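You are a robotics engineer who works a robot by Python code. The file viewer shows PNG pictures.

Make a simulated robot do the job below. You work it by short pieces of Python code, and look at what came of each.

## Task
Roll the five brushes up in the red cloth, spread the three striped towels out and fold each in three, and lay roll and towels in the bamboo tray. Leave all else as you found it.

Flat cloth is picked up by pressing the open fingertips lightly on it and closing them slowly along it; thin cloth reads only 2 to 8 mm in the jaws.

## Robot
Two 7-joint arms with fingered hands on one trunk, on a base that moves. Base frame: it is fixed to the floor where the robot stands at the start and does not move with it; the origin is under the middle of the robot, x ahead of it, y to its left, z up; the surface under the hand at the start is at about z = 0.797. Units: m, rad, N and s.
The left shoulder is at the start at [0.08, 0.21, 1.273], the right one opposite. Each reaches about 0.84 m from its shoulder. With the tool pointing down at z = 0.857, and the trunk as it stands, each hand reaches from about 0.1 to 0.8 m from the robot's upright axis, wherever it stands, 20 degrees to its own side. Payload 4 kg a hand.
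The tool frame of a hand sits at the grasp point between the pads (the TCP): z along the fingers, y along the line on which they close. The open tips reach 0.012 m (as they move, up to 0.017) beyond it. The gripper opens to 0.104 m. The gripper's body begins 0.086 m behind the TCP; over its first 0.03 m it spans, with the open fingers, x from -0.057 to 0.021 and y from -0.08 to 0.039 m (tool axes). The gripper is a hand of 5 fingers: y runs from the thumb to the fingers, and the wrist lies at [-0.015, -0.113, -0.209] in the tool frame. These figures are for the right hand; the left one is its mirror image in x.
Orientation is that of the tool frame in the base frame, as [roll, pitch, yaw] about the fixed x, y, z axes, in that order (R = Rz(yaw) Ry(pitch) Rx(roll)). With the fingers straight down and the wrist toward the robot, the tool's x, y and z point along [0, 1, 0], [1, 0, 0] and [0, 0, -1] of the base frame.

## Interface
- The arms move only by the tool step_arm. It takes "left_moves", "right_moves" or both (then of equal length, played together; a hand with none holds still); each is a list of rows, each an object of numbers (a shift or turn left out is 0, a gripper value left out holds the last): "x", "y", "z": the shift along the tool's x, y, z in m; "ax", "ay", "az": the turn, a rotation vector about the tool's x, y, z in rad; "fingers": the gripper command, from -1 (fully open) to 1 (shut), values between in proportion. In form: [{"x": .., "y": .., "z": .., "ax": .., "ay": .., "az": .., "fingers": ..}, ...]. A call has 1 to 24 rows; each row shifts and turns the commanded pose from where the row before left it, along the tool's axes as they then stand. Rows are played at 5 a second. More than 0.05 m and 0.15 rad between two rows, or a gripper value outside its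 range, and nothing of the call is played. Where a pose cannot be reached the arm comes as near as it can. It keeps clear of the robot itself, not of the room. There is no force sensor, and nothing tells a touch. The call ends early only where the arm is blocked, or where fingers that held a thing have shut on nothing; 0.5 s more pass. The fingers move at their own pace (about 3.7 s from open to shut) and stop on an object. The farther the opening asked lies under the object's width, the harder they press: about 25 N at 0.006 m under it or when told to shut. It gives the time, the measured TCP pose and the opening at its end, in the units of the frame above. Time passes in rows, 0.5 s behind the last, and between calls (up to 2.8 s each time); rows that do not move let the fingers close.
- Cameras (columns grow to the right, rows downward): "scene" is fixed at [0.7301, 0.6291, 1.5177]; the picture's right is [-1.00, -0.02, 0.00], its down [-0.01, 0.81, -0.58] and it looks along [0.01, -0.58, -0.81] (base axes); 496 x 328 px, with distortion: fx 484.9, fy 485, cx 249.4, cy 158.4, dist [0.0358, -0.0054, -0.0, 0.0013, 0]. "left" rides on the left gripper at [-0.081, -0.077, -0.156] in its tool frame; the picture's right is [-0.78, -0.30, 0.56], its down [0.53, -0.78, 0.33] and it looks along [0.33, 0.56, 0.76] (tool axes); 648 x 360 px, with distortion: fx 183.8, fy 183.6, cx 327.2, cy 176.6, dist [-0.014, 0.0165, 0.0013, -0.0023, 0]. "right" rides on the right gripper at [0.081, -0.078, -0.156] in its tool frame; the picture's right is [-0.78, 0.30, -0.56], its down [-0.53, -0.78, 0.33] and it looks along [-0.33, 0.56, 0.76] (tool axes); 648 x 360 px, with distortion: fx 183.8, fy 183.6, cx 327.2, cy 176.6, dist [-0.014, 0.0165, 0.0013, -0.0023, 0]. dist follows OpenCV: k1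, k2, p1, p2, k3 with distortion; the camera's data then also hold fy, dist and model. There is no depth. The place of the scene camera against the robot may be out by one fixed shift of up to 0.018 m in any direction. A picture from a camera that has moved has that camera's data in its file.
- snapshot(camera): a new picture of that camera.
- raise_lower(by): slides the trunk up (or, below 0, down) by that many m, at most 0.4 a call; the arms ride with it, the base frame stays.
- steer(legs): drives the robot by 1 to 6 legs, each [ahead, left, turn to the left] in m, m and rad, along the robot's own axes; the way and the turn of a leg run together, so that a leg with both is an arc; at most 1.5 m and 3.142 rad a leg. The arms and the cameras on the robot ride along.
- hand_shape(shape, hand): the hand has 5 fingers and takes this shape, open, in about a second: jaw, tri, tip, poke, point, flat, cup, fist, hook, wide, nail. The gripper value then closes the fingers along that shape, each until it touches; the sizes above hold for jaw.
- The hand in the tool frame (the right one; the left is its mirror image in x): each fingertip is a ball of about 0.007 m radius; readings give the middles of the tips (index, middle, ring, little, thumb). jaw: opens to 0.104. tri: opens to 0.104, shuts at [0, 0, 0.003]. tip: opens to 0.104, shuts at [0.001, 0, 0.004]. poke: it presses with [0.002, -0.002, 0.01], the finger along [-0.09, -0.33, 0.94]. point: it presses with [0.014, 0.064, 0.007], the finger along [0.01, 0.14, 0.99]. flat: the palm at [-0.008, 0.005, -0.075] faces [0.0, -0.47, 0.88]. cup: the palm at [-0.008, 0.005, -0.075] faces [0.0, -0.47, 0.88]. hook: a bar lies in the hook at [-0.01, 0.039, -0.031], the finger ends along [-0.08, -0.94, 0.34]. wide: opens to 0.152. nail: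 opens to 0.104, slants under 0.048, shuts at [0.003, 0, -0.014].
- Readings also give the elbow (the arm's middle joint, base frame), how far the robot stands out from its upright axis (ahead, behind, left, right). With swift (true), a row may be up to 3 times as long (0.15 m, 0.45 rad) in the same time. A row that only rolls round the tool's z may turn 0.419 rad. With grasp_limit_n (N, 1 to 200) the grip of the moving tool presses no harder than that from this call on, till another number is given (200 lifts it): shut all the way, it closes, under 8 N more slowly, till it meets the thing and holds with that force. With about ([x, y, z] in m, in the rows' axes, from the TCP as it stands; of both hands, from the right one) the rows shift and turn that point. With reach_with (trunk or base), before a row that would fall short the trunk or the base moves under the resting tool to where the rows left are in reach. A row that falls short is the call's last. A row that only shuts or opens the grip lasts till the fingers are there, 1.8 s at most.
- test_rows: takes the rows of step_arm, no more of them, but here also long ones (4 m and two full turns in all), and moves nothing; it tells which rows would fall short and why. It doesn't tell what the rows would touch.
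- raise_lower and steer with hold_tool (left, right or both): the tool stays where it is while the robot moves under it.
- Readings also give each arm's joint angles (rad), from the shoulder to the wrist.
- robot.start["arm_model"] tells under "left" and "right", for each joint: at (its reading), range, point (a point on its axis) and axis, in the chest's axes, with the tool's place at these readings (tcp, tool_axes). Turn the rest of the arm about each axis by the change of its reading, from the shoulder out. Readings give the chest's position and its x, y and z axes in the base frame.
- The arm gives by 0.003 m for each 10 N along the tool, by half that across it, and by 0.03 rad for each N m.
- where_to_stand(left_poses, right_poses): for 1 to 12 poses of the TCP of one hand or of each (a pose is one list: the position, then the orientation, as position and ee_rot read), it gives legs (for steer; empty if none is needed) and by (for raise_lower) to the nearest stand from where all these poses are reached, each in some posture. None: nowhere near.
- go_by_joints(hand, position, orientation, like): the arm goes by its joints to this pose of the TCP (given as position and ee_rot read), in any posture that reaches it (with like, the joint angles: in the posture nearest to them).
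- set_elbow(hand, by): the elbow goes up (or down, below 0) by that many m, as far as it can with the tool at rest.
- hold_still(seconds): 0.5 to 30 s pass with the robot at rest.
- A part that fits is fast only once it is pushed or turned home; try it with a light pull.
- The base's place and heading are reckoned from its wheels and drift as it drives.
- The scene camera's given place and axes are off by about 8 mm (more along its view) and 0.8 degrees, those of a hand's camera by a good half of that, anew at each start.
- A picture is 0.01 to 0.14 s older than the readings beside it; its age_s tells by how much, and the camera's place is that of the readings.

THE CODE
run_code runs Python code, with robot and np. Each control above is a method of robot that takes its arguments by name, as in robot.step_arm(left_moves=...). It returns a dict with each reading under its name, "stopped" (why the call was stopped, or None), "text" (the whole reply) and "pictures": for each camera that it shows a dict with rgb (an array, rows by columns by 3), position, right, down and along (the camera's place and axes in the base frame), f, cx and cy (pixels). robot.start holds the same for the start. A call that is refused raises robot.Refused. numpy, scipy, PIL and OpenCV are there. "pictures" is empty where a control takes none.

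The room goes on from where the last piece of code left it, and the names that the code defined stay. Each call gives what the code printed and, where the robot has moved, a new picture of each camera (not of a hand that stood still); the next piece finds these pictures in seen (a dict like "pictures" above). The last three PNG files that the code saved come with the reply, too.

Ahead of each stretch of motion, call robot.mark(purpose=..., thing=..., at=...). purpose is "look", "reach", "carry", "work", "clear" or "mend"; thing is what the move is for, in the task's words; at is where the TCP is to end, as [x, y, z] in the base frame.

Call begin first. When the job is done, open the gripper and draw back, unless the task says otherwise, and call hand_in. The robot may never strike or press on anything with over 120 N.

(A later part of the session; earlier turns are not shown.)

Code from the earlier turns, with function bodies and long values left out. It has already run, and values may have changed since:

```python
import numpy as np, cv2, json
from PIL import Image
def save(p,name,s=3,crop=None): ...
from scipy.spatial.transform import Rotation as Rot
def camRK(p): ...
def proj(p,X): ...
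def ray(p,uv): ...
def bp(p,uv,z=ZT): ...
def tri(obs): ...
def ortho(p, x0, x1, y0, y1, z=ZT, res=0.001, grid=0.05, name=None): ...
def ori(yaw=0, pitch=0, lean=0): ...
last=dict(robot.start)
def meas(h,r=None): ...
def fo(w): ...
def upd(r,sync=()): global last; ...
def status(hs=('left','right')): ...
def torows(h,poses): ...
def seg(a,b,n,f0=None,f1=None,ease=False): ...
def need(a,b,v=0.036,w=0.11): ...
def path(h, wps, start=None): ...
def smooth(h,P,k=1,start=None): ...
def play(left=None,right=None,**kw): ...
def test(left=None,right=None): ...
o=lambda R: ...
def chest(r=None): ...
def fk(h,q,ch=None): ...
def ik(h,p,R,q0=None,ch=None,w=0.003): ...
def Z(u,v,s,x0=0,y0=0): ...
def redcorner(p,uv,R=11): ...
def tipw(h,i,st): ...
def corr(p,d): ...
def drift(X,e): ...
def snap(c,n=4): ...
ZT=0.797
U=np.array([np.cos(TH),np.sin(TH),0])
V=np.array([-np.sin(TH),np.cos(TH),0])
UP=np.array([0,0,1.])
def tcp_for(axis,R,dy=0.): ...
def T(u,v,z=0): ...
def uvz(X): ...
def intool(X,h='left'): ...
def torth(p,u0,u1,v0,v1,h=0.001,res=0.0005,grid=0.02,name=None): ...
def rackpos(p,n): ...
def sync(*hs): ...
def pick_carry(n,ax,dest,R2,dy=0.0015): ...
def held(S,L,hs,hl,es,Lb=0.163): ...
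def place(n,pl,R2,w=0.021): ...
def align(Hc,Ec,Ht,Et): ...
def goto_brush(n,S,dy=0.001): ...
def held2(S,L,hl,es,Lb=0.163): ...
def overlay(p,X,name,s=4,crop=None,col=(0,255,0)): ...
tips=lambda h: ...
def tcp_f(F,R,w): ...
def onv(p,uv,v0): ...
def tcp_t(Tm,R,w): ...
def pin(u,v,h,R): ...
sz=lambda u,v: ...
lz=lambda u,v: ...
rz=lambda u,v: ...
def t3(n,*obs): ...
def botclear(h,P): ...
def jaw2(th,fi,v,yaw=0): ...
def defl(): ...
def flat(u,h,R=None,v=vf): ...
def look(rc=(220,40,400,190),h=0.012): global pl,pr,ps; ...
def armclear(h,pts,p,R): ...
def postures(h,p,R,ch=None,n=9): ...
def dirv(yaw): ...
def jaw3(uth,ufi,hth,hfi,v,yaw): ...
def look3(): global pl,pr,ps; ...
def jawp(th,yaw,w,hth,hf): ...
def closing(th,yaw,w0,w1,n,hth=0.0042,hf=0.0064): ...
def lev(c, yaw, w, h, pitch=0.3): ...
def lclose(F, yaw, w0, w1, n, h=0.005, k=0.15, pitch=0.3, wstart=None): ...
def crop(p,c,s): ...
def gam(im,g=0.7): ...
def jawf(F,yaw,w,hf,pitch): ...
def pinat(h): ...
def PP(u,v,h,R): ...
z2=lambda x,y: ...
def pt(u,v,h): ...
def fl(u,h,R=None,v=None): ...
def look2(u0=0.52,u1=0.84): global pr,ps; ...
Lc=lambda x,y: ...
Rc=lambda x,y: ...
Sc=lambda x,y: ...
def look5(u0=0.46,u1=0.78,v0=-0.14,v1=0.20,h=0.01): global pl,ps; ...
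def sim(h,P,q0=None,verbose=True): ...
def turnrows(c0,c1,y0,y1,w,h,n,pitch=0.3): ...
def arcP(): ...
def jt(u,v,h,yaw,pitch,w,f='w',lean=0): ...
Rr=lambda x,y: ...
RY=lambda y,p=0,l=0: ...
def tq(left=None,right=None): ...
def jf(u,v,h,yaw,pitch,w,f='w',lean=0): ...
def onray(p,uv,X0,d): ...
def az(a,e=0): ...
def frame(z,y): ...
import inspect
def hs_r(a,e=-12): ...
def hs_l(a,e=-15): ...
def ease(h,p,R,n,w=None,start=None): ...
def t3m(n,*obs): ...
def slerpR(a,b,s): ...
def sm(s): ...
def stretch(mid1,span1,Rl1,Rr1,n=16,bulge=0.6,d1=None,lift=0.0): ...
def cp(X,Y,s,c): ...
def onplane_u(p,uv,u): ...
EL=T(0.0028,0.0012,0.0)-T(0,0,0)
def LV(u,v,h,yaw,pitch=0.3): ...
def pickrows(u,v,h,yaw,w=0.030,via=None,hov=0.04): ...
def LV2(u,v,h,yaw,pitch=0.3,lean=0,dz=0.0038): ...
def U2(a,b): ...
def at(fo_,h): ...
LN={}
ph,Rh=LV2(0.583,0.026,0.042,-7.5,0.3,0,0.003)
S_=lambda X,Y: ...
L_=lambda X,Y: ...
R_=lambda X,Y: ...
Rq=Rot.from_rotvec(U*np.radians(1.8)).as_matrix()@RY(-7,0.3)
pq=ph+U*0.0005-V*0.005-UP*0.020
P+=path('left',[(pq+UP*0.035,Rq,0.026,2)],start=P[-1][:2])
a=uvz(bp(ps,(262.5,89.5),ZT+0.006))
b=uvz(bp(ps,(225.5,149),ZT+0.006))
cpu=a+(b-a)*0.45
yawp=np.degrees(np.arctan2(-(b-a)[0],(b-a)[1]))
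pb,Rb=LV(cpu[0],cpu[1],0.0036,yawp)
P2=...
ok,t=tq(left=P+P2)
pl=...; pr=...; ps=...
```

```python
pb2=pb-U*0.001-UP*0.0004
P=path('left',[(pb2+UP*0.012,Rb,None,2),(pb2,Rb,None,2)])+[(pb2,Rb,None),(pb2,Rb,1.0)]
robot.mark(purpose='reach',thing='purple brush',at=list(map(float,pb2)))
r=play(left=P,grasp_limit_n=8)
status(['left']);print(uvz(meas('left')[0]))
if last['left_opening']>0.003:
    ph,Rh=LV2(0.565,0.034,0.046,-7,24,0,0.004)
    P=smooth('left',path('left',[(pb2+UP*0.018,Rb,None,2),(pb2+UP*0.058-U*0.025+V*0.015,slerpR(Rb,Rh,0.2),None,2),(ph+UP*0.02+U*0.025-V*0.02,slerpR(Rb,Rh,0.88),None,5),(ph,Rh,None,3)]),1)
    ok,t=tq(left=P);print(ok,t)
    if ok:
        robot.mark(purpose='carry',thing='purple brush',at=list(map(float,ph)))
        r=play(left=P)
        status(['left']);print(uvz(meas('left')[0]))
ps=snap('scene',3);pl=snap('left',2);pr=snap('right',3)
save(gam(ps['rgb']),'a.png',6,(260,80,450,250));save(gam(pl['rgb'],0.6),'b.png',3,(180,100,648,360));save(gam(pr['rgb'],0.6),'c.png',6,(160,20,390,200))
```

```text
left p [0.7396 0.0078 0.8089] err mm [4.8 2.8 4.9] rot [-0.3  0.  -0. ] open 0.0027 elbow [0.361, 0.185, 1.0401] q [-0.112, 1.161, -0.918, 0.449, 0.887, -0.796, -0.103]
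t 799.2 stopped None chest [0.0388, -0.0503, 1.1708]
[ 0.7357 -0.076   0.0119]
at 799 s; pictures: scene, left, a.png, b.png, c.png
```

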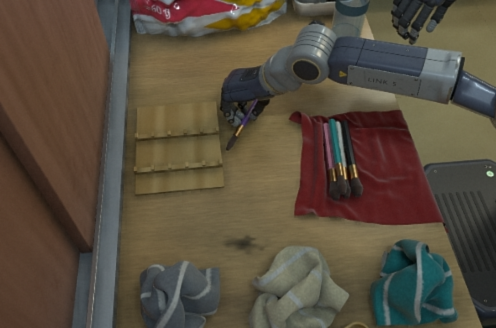

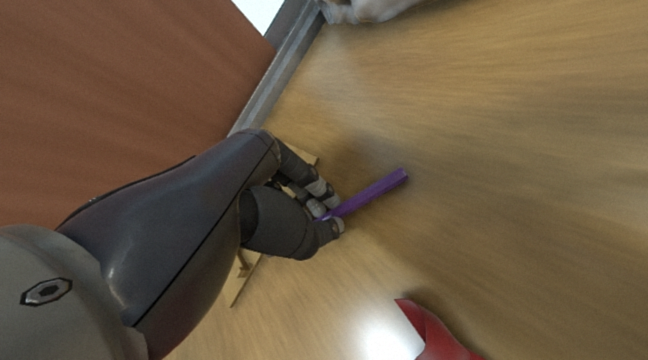

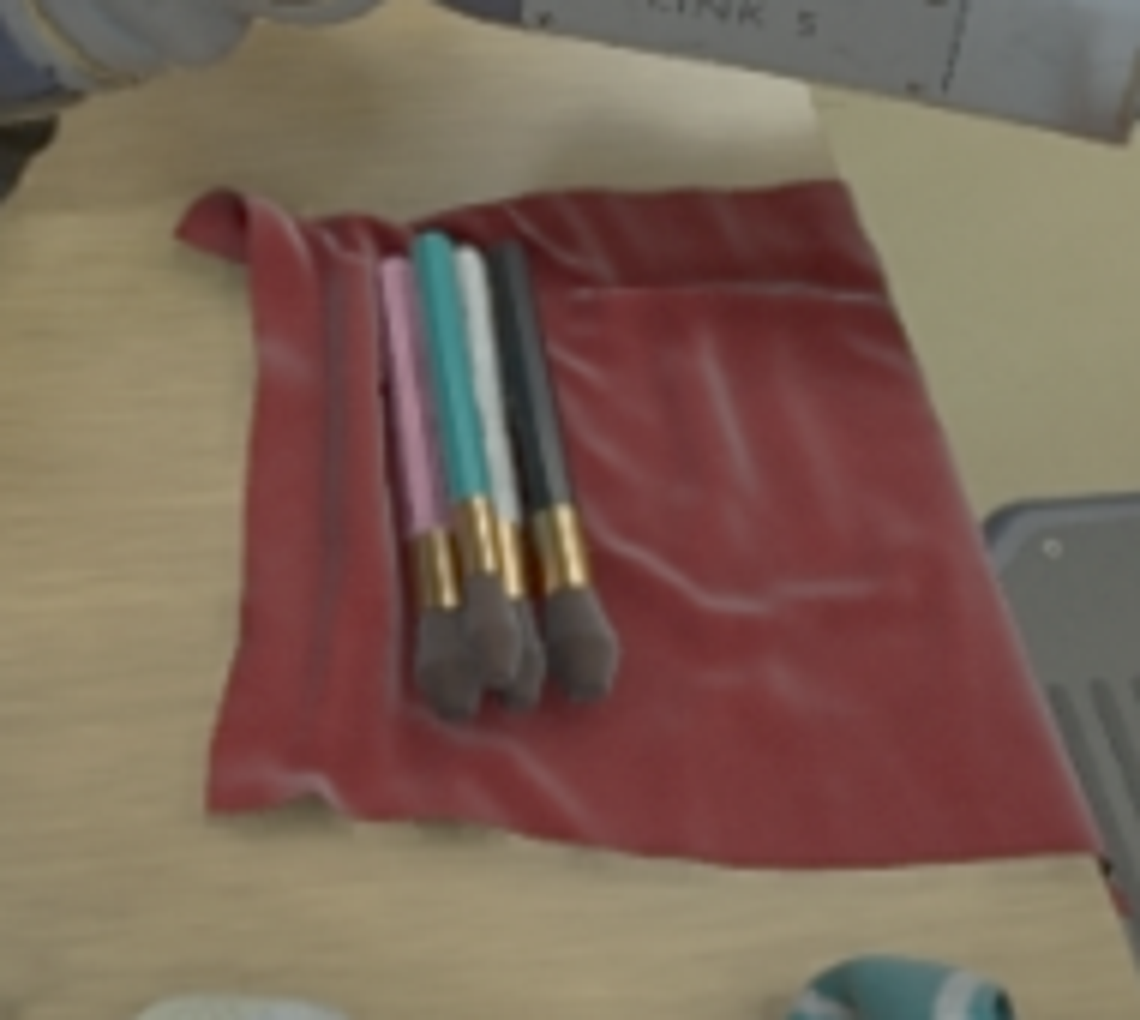

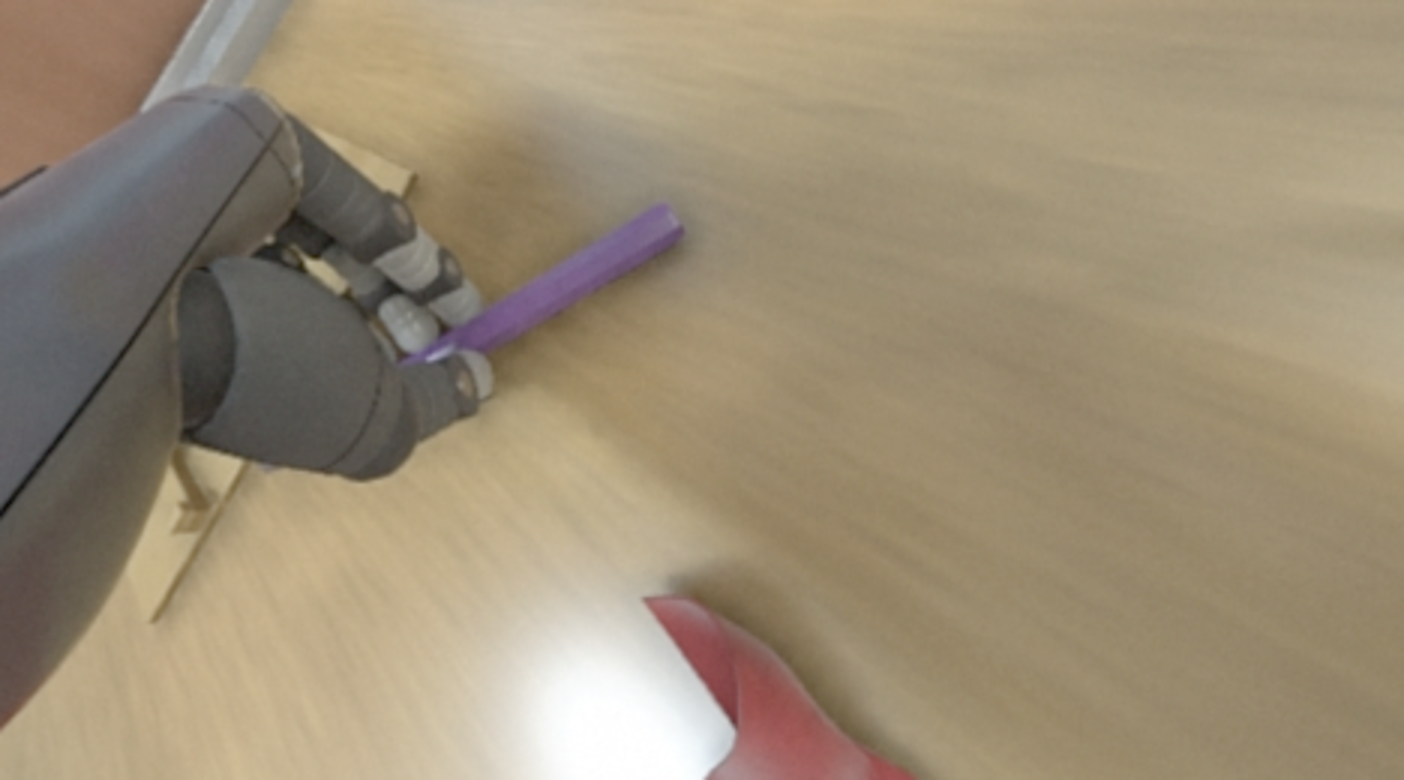

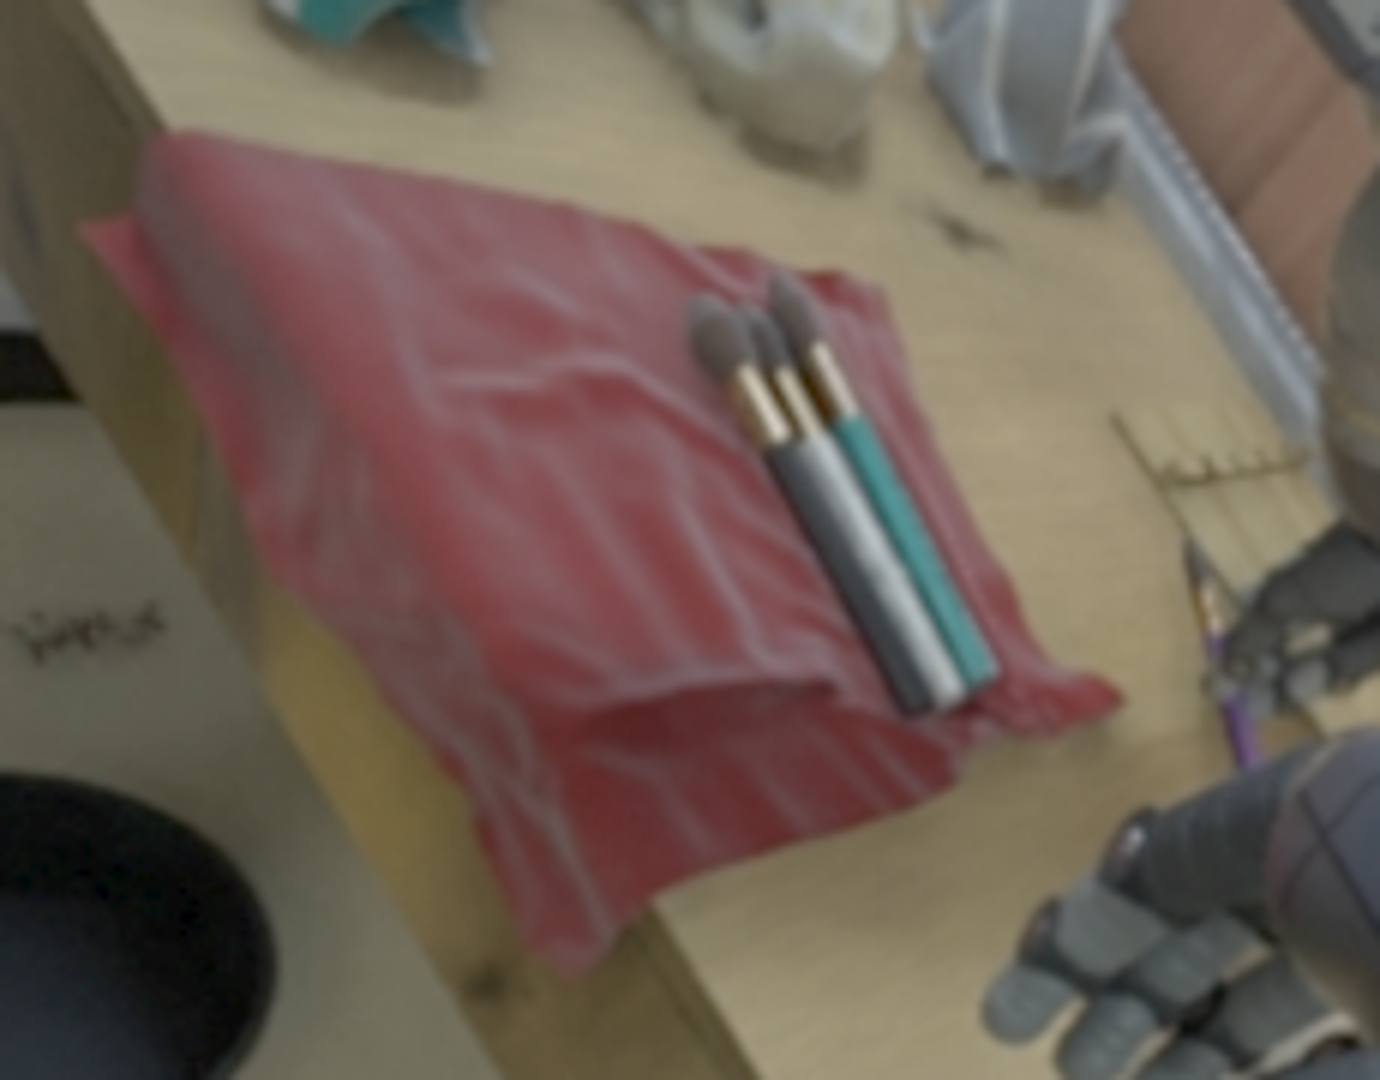

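```python
ph,Rh=LV2(0.565,0.034,0.046,-7,24,0,0.004)
P=smooth('left',path('left',[(pb2+UP*0.018,Rb,None,3),(pb2+UP*0.058-U*0.025+V*0.015,slerpR(Rb,Rh,0.2),None,3),(ph+UP*0.02+U*0.025-V*0.02,slerpR(Rb,Rh,0.88),None,5),(ph,Rh,None,3)]),1)
ok,t=tq(left=P);print(ok,t)
if ok:
    robot.mark(purpose='carry',thing='purple brush',at=list(map(float,ph)))
    r=play(left=P)
    status(['left']);print(uvz(meas('left')[0]))
ps=snap('scene',3);pl=snap('left',2);pr=snap('right',3)
save(gam(ps['rgb']),'a.png',6,(260,80,450,250));save(gam(pl['rgb'],0.6),'b.png',3,(180,100,648,360));save(gam(pr['rgb'],0.6),'c.png',6,(160,20,390,200))
print([uvz(x).round(4) for x in tips('left')])
```

```text
True every row is in reach
left p [0.5564 0.0986 0.8488] err mm [3.2 2.4 2.1] rot [-0.2 -0.  -0.4] open 0.0027 elbow [0.122, 0.253, 0.884] q [0.89, 0.311, -1.408, 1.843, -0.213, -0.937, 0.592]
t 802.5 stopped None chest [0.038, -0.05, 1.1709]
[0.564  0.035  0.0518]
[array([0.5711, 0.0275, 0.0503]), array([0.573 , 0.0446, 0.0523]), array([0.5713, 0.0627, 0.0537]), array([0.5674, 0.0782, 0.0641]), array([0.5523, 0.0362, 0.0429])]
at 802 s; pictures: scene, left, a.png, b.png, c.png
```

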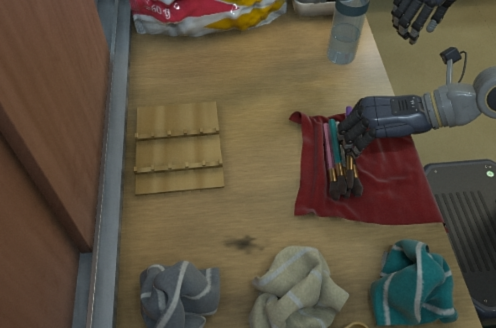

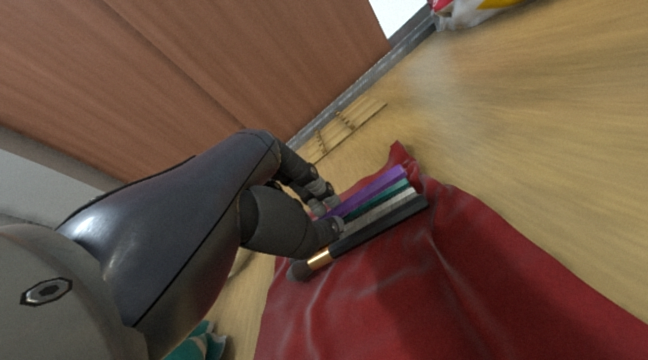

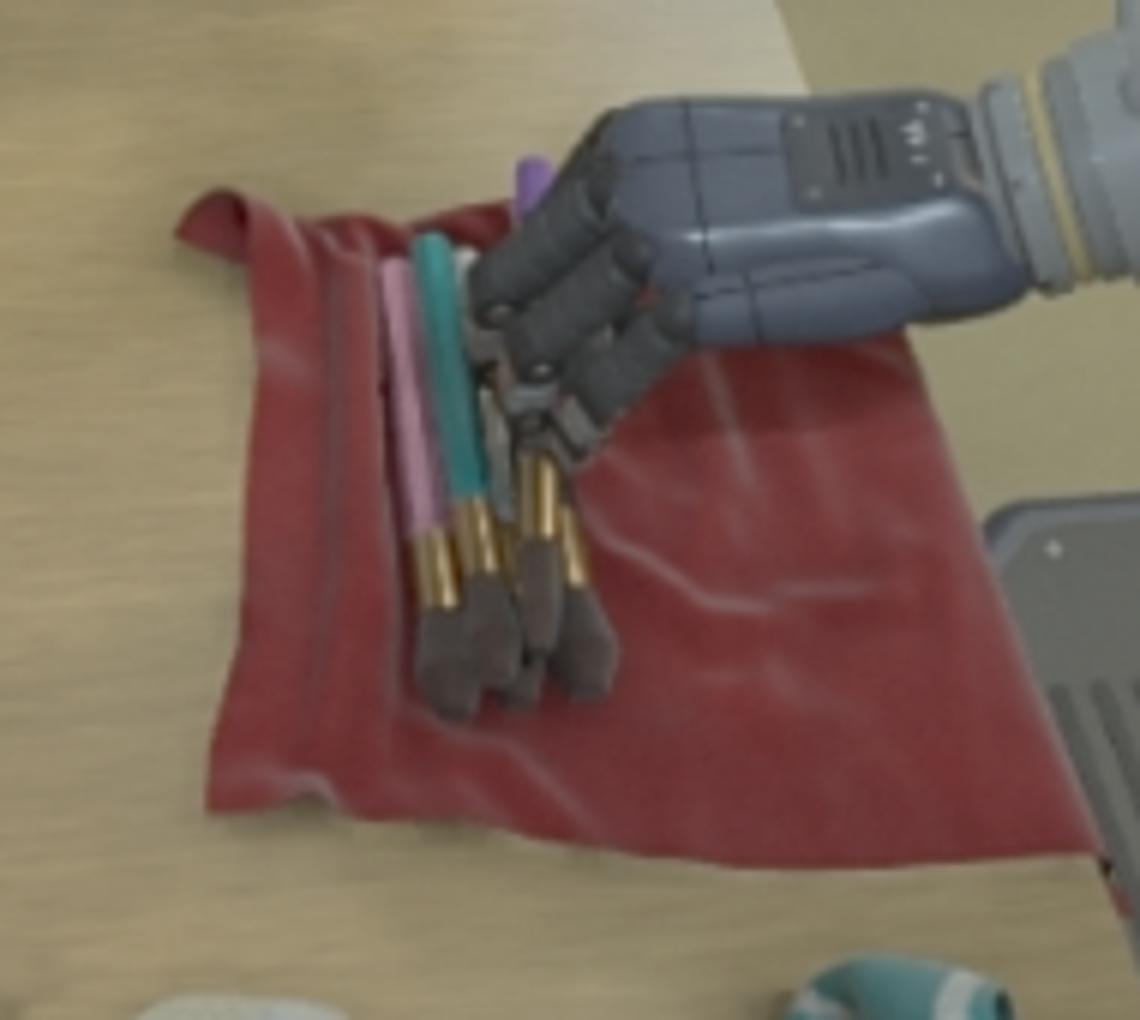

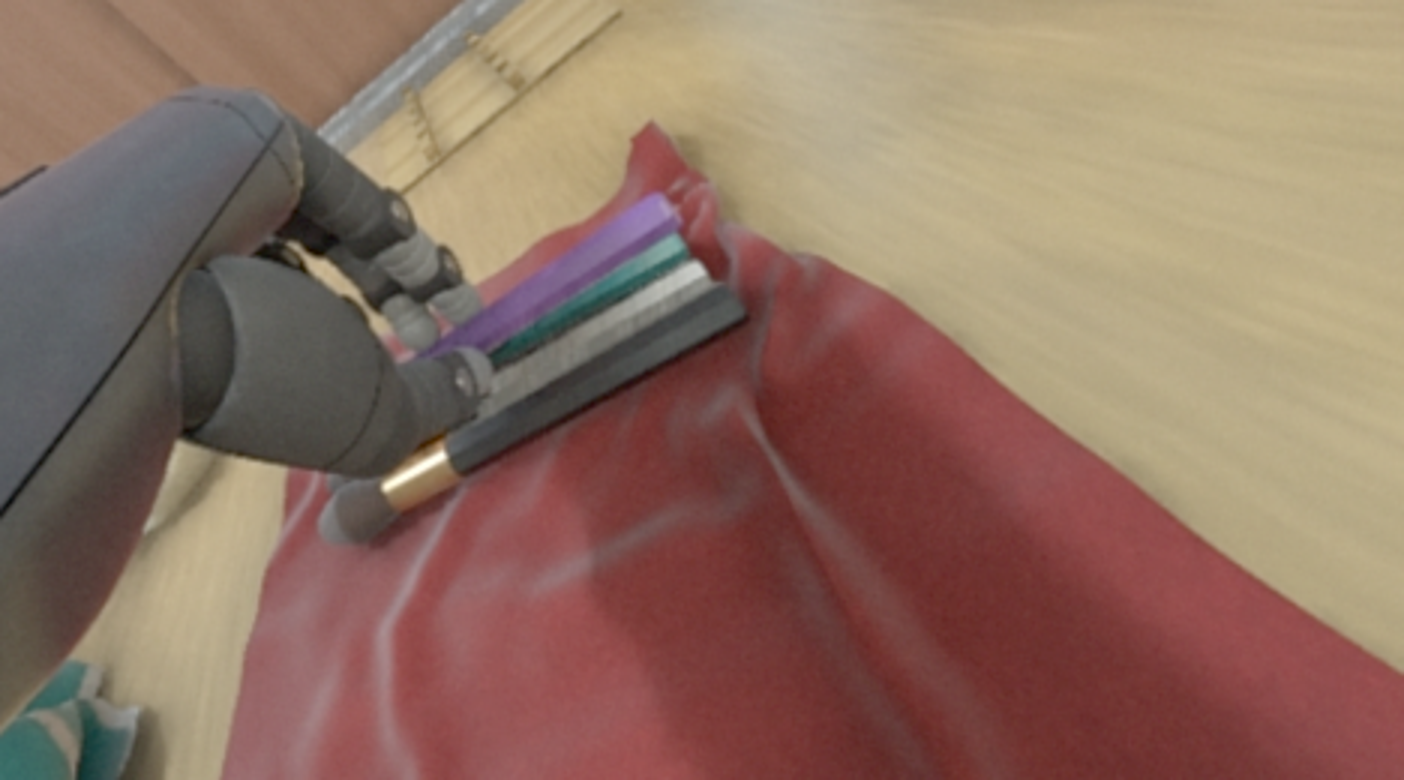

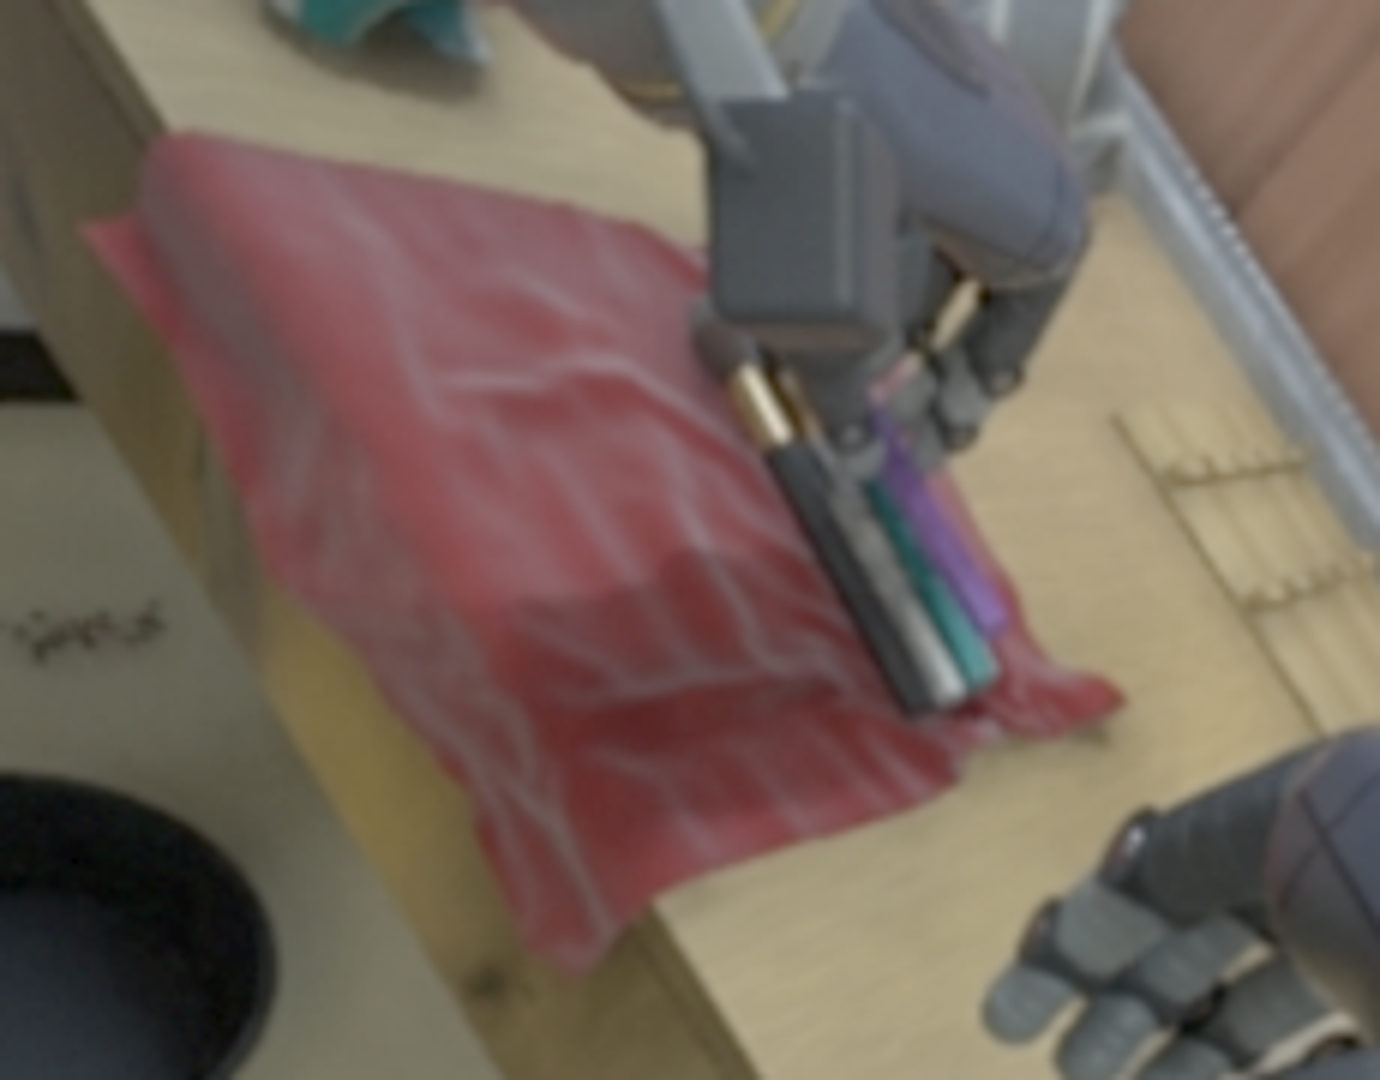

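```python
S_=lambda X,Y:(ps,cp(X,Y,6,(260,80)));L_=lambda X,Y:(pl,cp(X,Y,3,(180,100)));R_=lambda X,Y:(pr,cp(X,Y,6,(160,20)))
t3m('purple tail',S_(535,165),L_(668,208),R_(992,630));t3m('teal tail',S_(432,242),L_(680,245),R_(978,680))
for h in (0.046,0.05): print(uvz(bp(ps,S_(538,655)[1],ZT+h)).round(4),uvz(bp(ps,S_(542,540)[1],ZT+h)).round(4))
print('teal',uvz(bp(ps,S_(498,685)[1],ZT+0.024)).round(4),uvz(bp(ps,S_(472,497)[1],ZT+0.021)).round(4))
```

```text
purple tail [ 0.551 -0.039  0.052] [1.1 1.2 0.5]
teal tail [ 0.576 -0.04   0.016] [2.6 1.8 0.8]
[0.5857 0.129  0.046 ] [0.5764 0.0918 0.046 ]
[0.587  0.1314 0.05  ] [0.5777 0.0944 0.05  ]
teal [0.5921 0.1246 0.024 ] [0.5854 0.0587 0.021 ]
at 802 s; pictures: none, as the robot has not moved
```

```python
Rq=Rot.from_rotvec(U*np.radians(3.5)).as_matrix()@RY(-1.8,24);pq=ph+U*0.001-V*0.002-UP*0.019
P=path('left',[(pq+UP*0.007,Rq,None,3),(pq,Rq,None,2)])+[(pq,Rq,None),(pq+Rq[:,1]*0.002,Rq,fo(0.014)),(pq+Rq[:,1]*0.003+UP*0.002,Rq,fo(0.014)),(pq+Rq[:,1]*0.003+UP*0.004,Rq,None)]
P+=path('left',[(pq+UP*0.035,Rq,0.03,2)],start=P[-1][:2])
P2=smooth('left',path('left',[(T(0.60,0.10,0.085),RY(-12,24,-5),0.045,3),(T(0.63,0.15,0.075),RY(-20,25,-8),0.05,3)],start=P[-1][:2]),1,start=P[-1][:2])
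ok,t=tq(left=P+P2);print(ok,t)
if ok:
    robot.mark(purpose='carry',thing='purple brush',at=list(map(float,pq)))
    r=play(left=P)
    robot.mark(purpose='reach',thing='red cloth',at=list(map(float,P2[-1][0])))
    r=play(left=P2)
    status(['left']);print(uvz(meas('left')[0]))
    ps=snap('scene',4);pl=snap('left',3);pr=snap('right',3)
    save(gam(ps['rgb']),'a.png',6,(260,80,450,250));save(gam(pl['rgb'],0.6),'b.png',3,(180,100,648,360));save(gam(pr['rgb'],0.6),'c.png',6,(160,20,390,200))
```

```text
True every row is in reach
left p [0.612  0.2237 0.8728] err mm [3.  3.3 0.8] rot [-0.2  0.  -0.3] open 0.0489 elbow [0.147, 0.384, 0.969] q [1.112, 0.846, -1.407, 1.532, 1.082, -0.592, -0.134]
t 807.2 stopped None chest [0.0384, -0.0491, 1.1706]
[0.6334 0.153  0.0758]
at 807 s; pictures: scene, left, a.png, b.png, c.png
```

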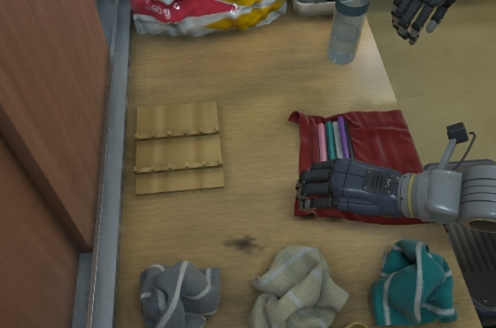

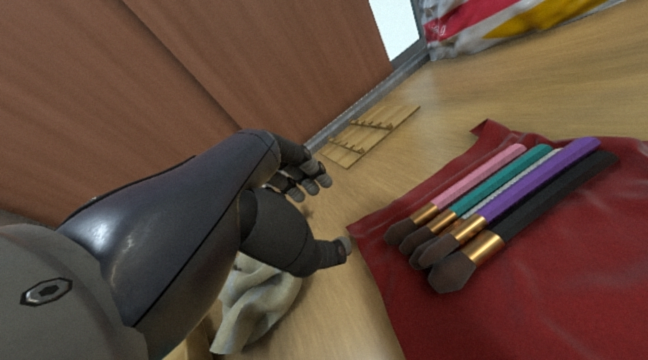

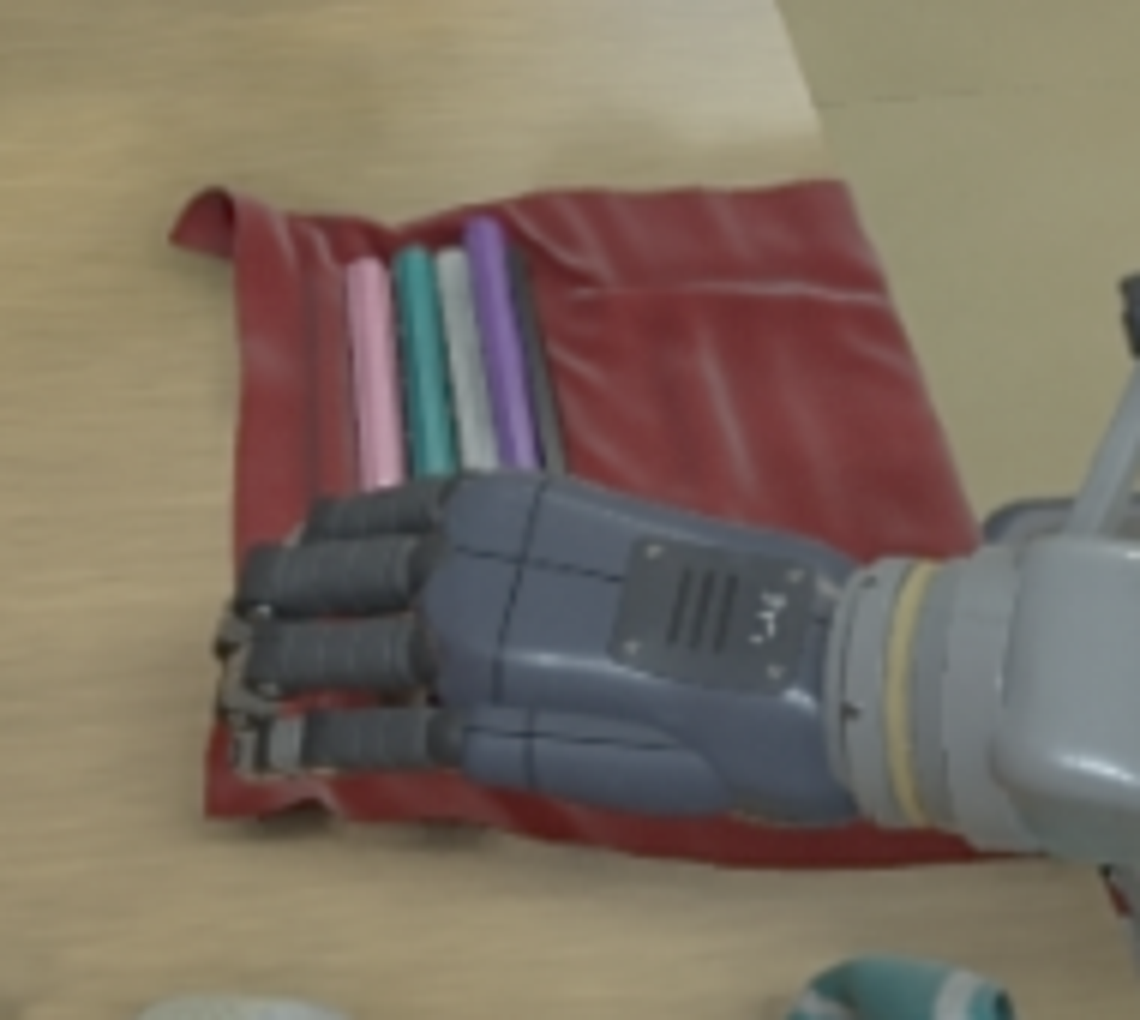

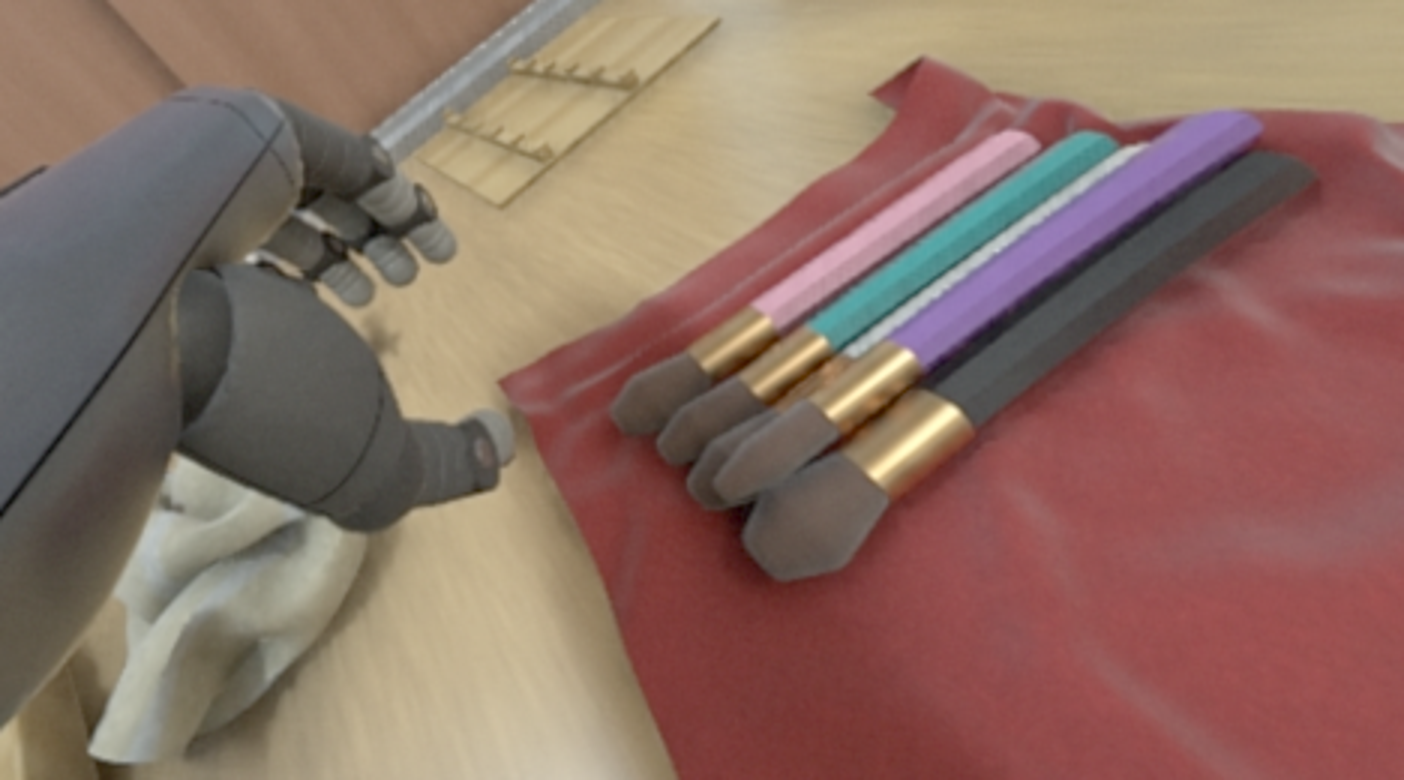

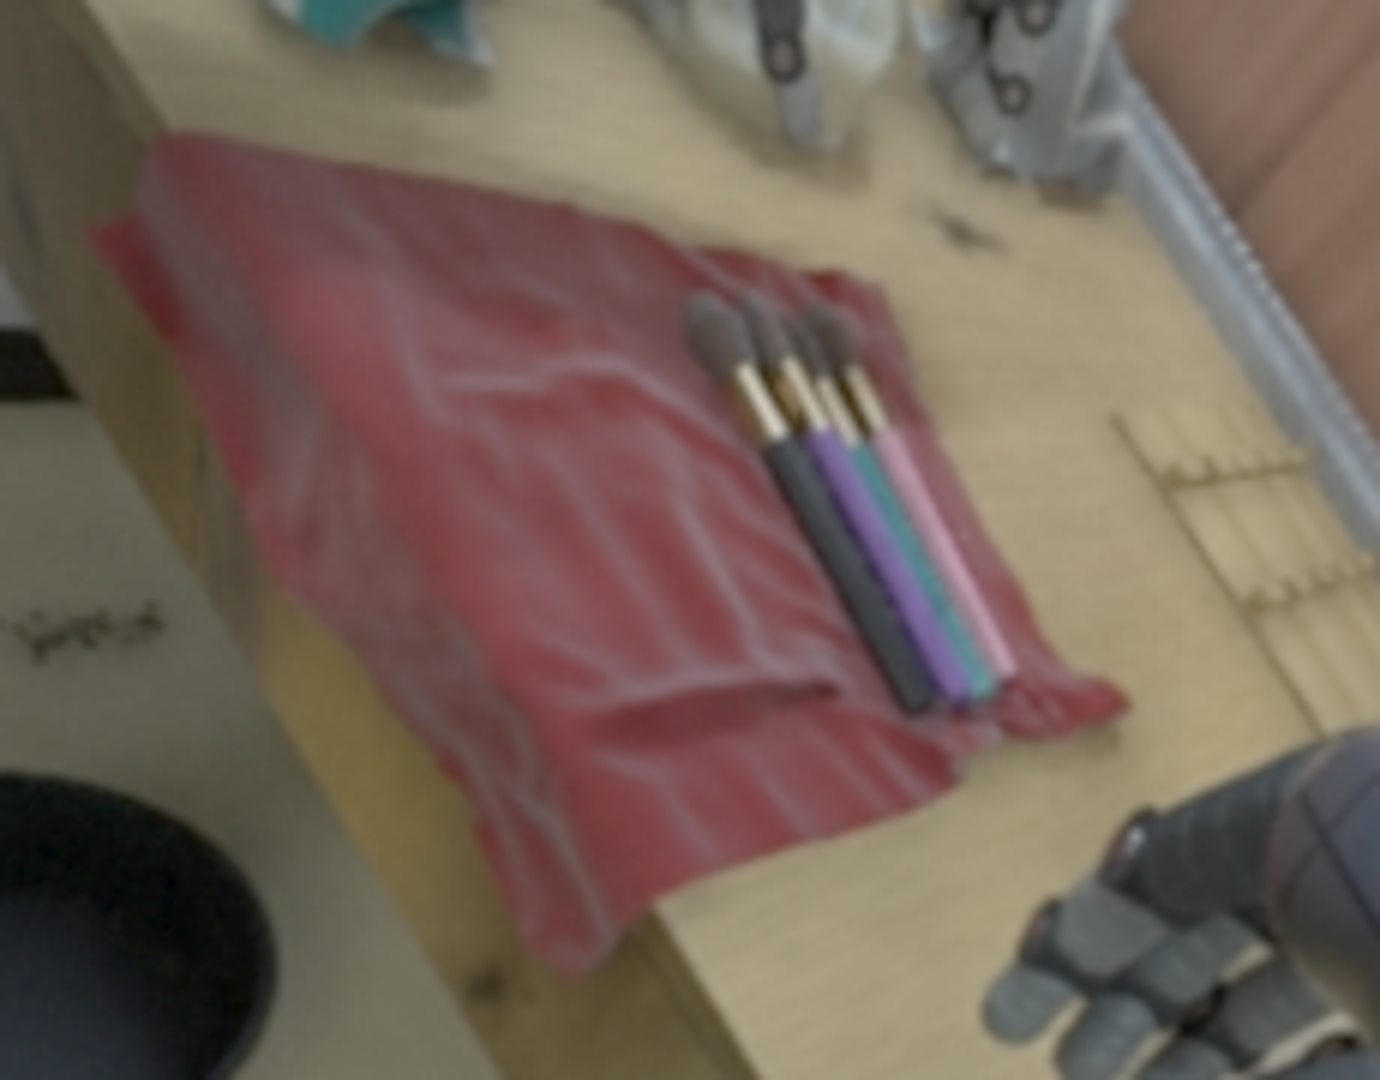

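```python
S_=lambda X,Y:(ps,cp(X,Y,6,(260,80)));L_=lambda X,Y:(pl,cp(X,Y,3,(180,100)));R_=lambda X,Y:(pr,cp(X,Y,6,(160,20)))
t3m('FL tip',S_(203,817),L_(497,382),R_(885,287));t3m('FL arch',S_(322,797),L_(527,413));t3m('FL arch',S_(322,797),R_(845,270))
t3m('FR tip',S_(168,238),L_(868,94),R_(1133,706));t3m('FR curl',S_(218,186),L_(922,56))
t3m('FR edge',S_(233,258),L_(897,113))
t3m('pink tip',L_(615,412),R_(822,312));t3m('pink tail',S_(367,263),L_(1028,140),R_(1003,680))
a=torth(ps,0.50,0.72,-0.10,0.20,h=0.006,res=0.0004);b=torth(pl,0.50,0.72,-0.10,0.20,h=0.006,res=0.0004)
Image.fromarray(gam(np.hstack([a,b]),0.6)).save('a.png')
save(gam(ps['rgb']),'b.png',14,(283,102,333,142));save(gam(pl['rgb'],0.6),'c.png',10,(325,190,425,280))
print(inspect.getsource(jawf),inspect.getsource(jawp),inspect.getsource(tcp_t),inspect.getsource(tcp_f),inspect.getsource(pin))
```

```text
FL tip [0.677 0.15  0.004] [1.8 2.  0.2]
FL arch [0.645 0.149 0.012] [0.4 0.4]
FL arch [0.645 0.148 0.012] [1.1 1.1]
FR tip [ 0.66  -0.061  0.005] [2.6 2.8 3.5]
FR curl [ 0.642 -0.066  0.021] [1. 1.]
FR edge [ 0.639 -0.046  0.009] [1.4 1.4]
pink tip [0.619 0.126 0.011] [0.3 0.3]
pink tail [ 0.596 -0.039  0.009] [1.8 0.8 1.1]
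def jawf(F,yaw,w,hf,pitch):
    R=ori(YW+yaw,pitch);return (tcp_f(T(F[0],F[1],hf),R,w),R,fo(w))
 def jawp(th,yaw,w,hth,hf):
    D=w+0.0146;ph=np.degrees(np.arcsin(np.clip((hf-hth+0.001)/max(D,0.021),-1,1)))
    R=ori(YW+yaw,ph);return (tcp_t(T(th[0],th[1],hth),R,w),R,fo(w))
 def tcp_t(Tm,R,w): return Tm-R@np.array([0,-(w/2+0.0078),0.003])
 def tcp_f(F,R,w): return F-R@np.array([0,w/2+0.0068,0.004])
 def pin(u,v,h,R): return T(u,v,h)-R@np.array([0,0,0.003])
at 807 s; pictures: a.png, b.png, c.png
```

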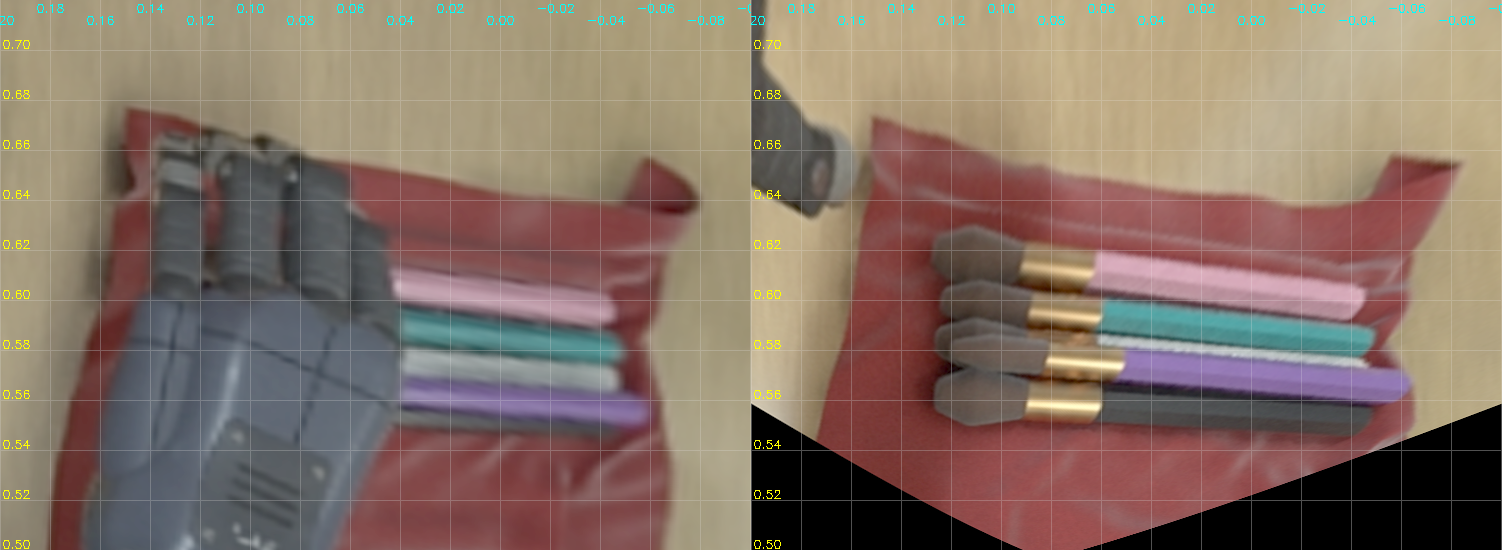

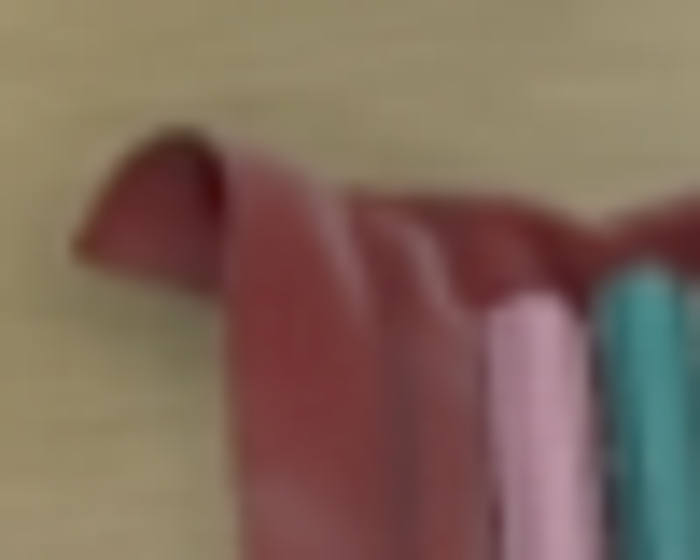

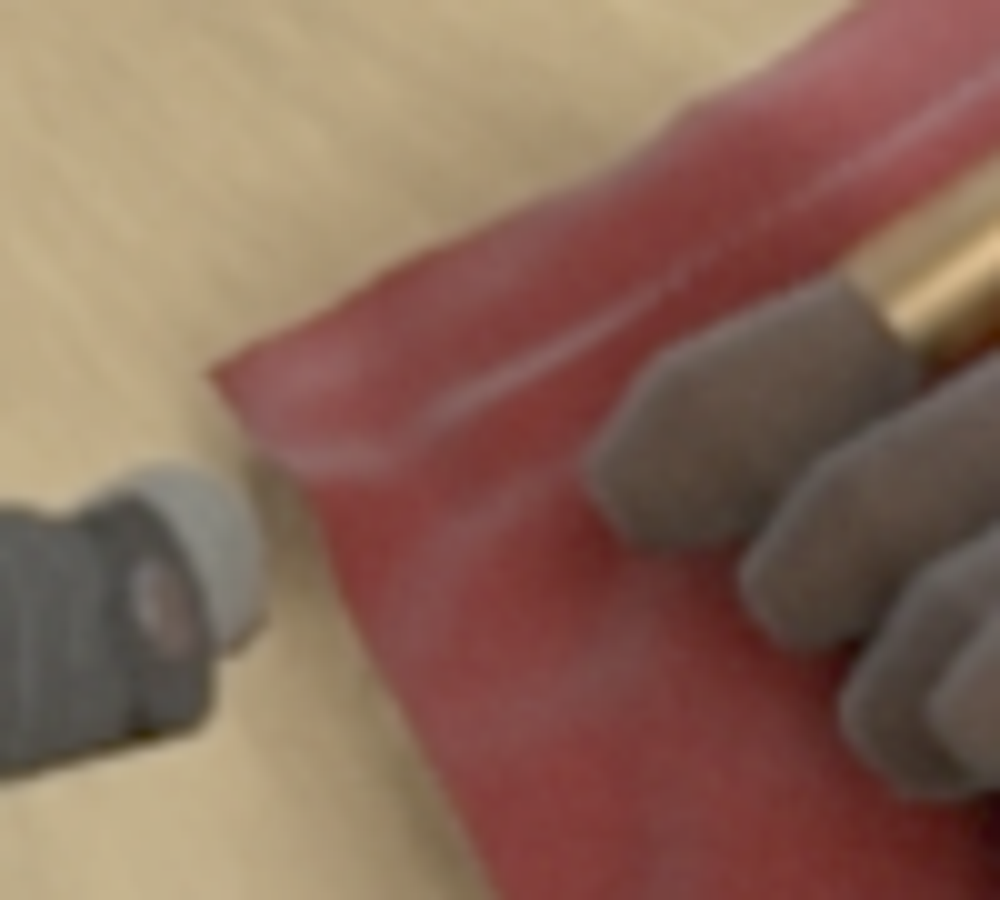

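```python
thL=(0.629,0.141);thR=(0.620,-0.053);yL,yR=-18,2
WL,WR=0.030,0.034
a=jawp(thL,yL,WL,0.028,0.028);b=jawp(thR,yR,WR,0.034,0.036)
R=smooth('right',path('right',[(T(0.47,-0.095,0.10),RY(14,0),WR,4),(T(0.57,-0.068,0.085),RY(5,2),None,4),(b[0]+UP*0.02-U*0.008,b[1],None,3),(b[0],b[1],None,2)]),1)
L=smooth('left',path('left',[(a[0]-EL+UP*0.02,a[1],WL,8),(a[0]-EL,a[1],None,5)]),1)
ok,t=tq(left=L,right=R);print(ok,t);sim('right',R)
if ok:
    robot.mark(purpose='reach',thing='red cloth',at=list(map(float,a[0])))
    r=play(left=L,right=R)
    status(['left','right'])
    for h in('left','right'): print([uvz(x).round(4).tolist() for x in tips(h)])
    ps=snap('scene',3);pl=snap('left',2);pr=snap('right',2)
    save(gam(ps['rgb']),'a.png',6,(250,70,440,250));save(gam(pl['rgb'],0.6),'b.png',3,(180,100,648,360));save(gam(pr['rgb'],0.6),'c.png',3,(0,100,468,360))
```

```text
True every row is in reach
err 0.0000 bottle 0.080 margin 0.27 elbow_h 0.07 q [-0.64  0.7   0.34  1.21 -0.42 -1.19  0.28]
left p [0.6313 0.208  0.8299] err mm [2.7 2.7 1.4] rot [-0.2 -0.3 -0.3] open 0.0303 elbow [0.243, 0.373, 1.013] q [0.738, 1.028, -1.353, 1.312, 0.853, -0.956, 0.229]
right p [0.6461 0.0215 0.8345] err mm [-0.2  0.3 -1. ] rot [0.1 0.3 0. ] open 0.0354 elbow [0.26, -0.116, 0.93] q [-0.681, 0.7, 0.414, 1.229, -0.438, -1.183, 0.251]
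t 810.4 stopped None chest [0.0396, -0.0487, 1.1712]
[[0.6702, 0.1227, 0.0289], [0.6752, 0.1393, 0.0288], [0.6816, 0.1552, 0.0335], [0.6873, 0.1691, 0.0456], [0.6283, 0.142, 0.029]]
[[0.6677, -0.0452, 0.0355], [0.6682, -0.0617, 0.0349], [0.6699, -0.0778, 0.0383], [0.6718, -0.093, 0.0513], [0.6197, -0.0526, 0.0331]]
at 810 s; pictures: scene, right, left, a.png, b.png, c.png
```

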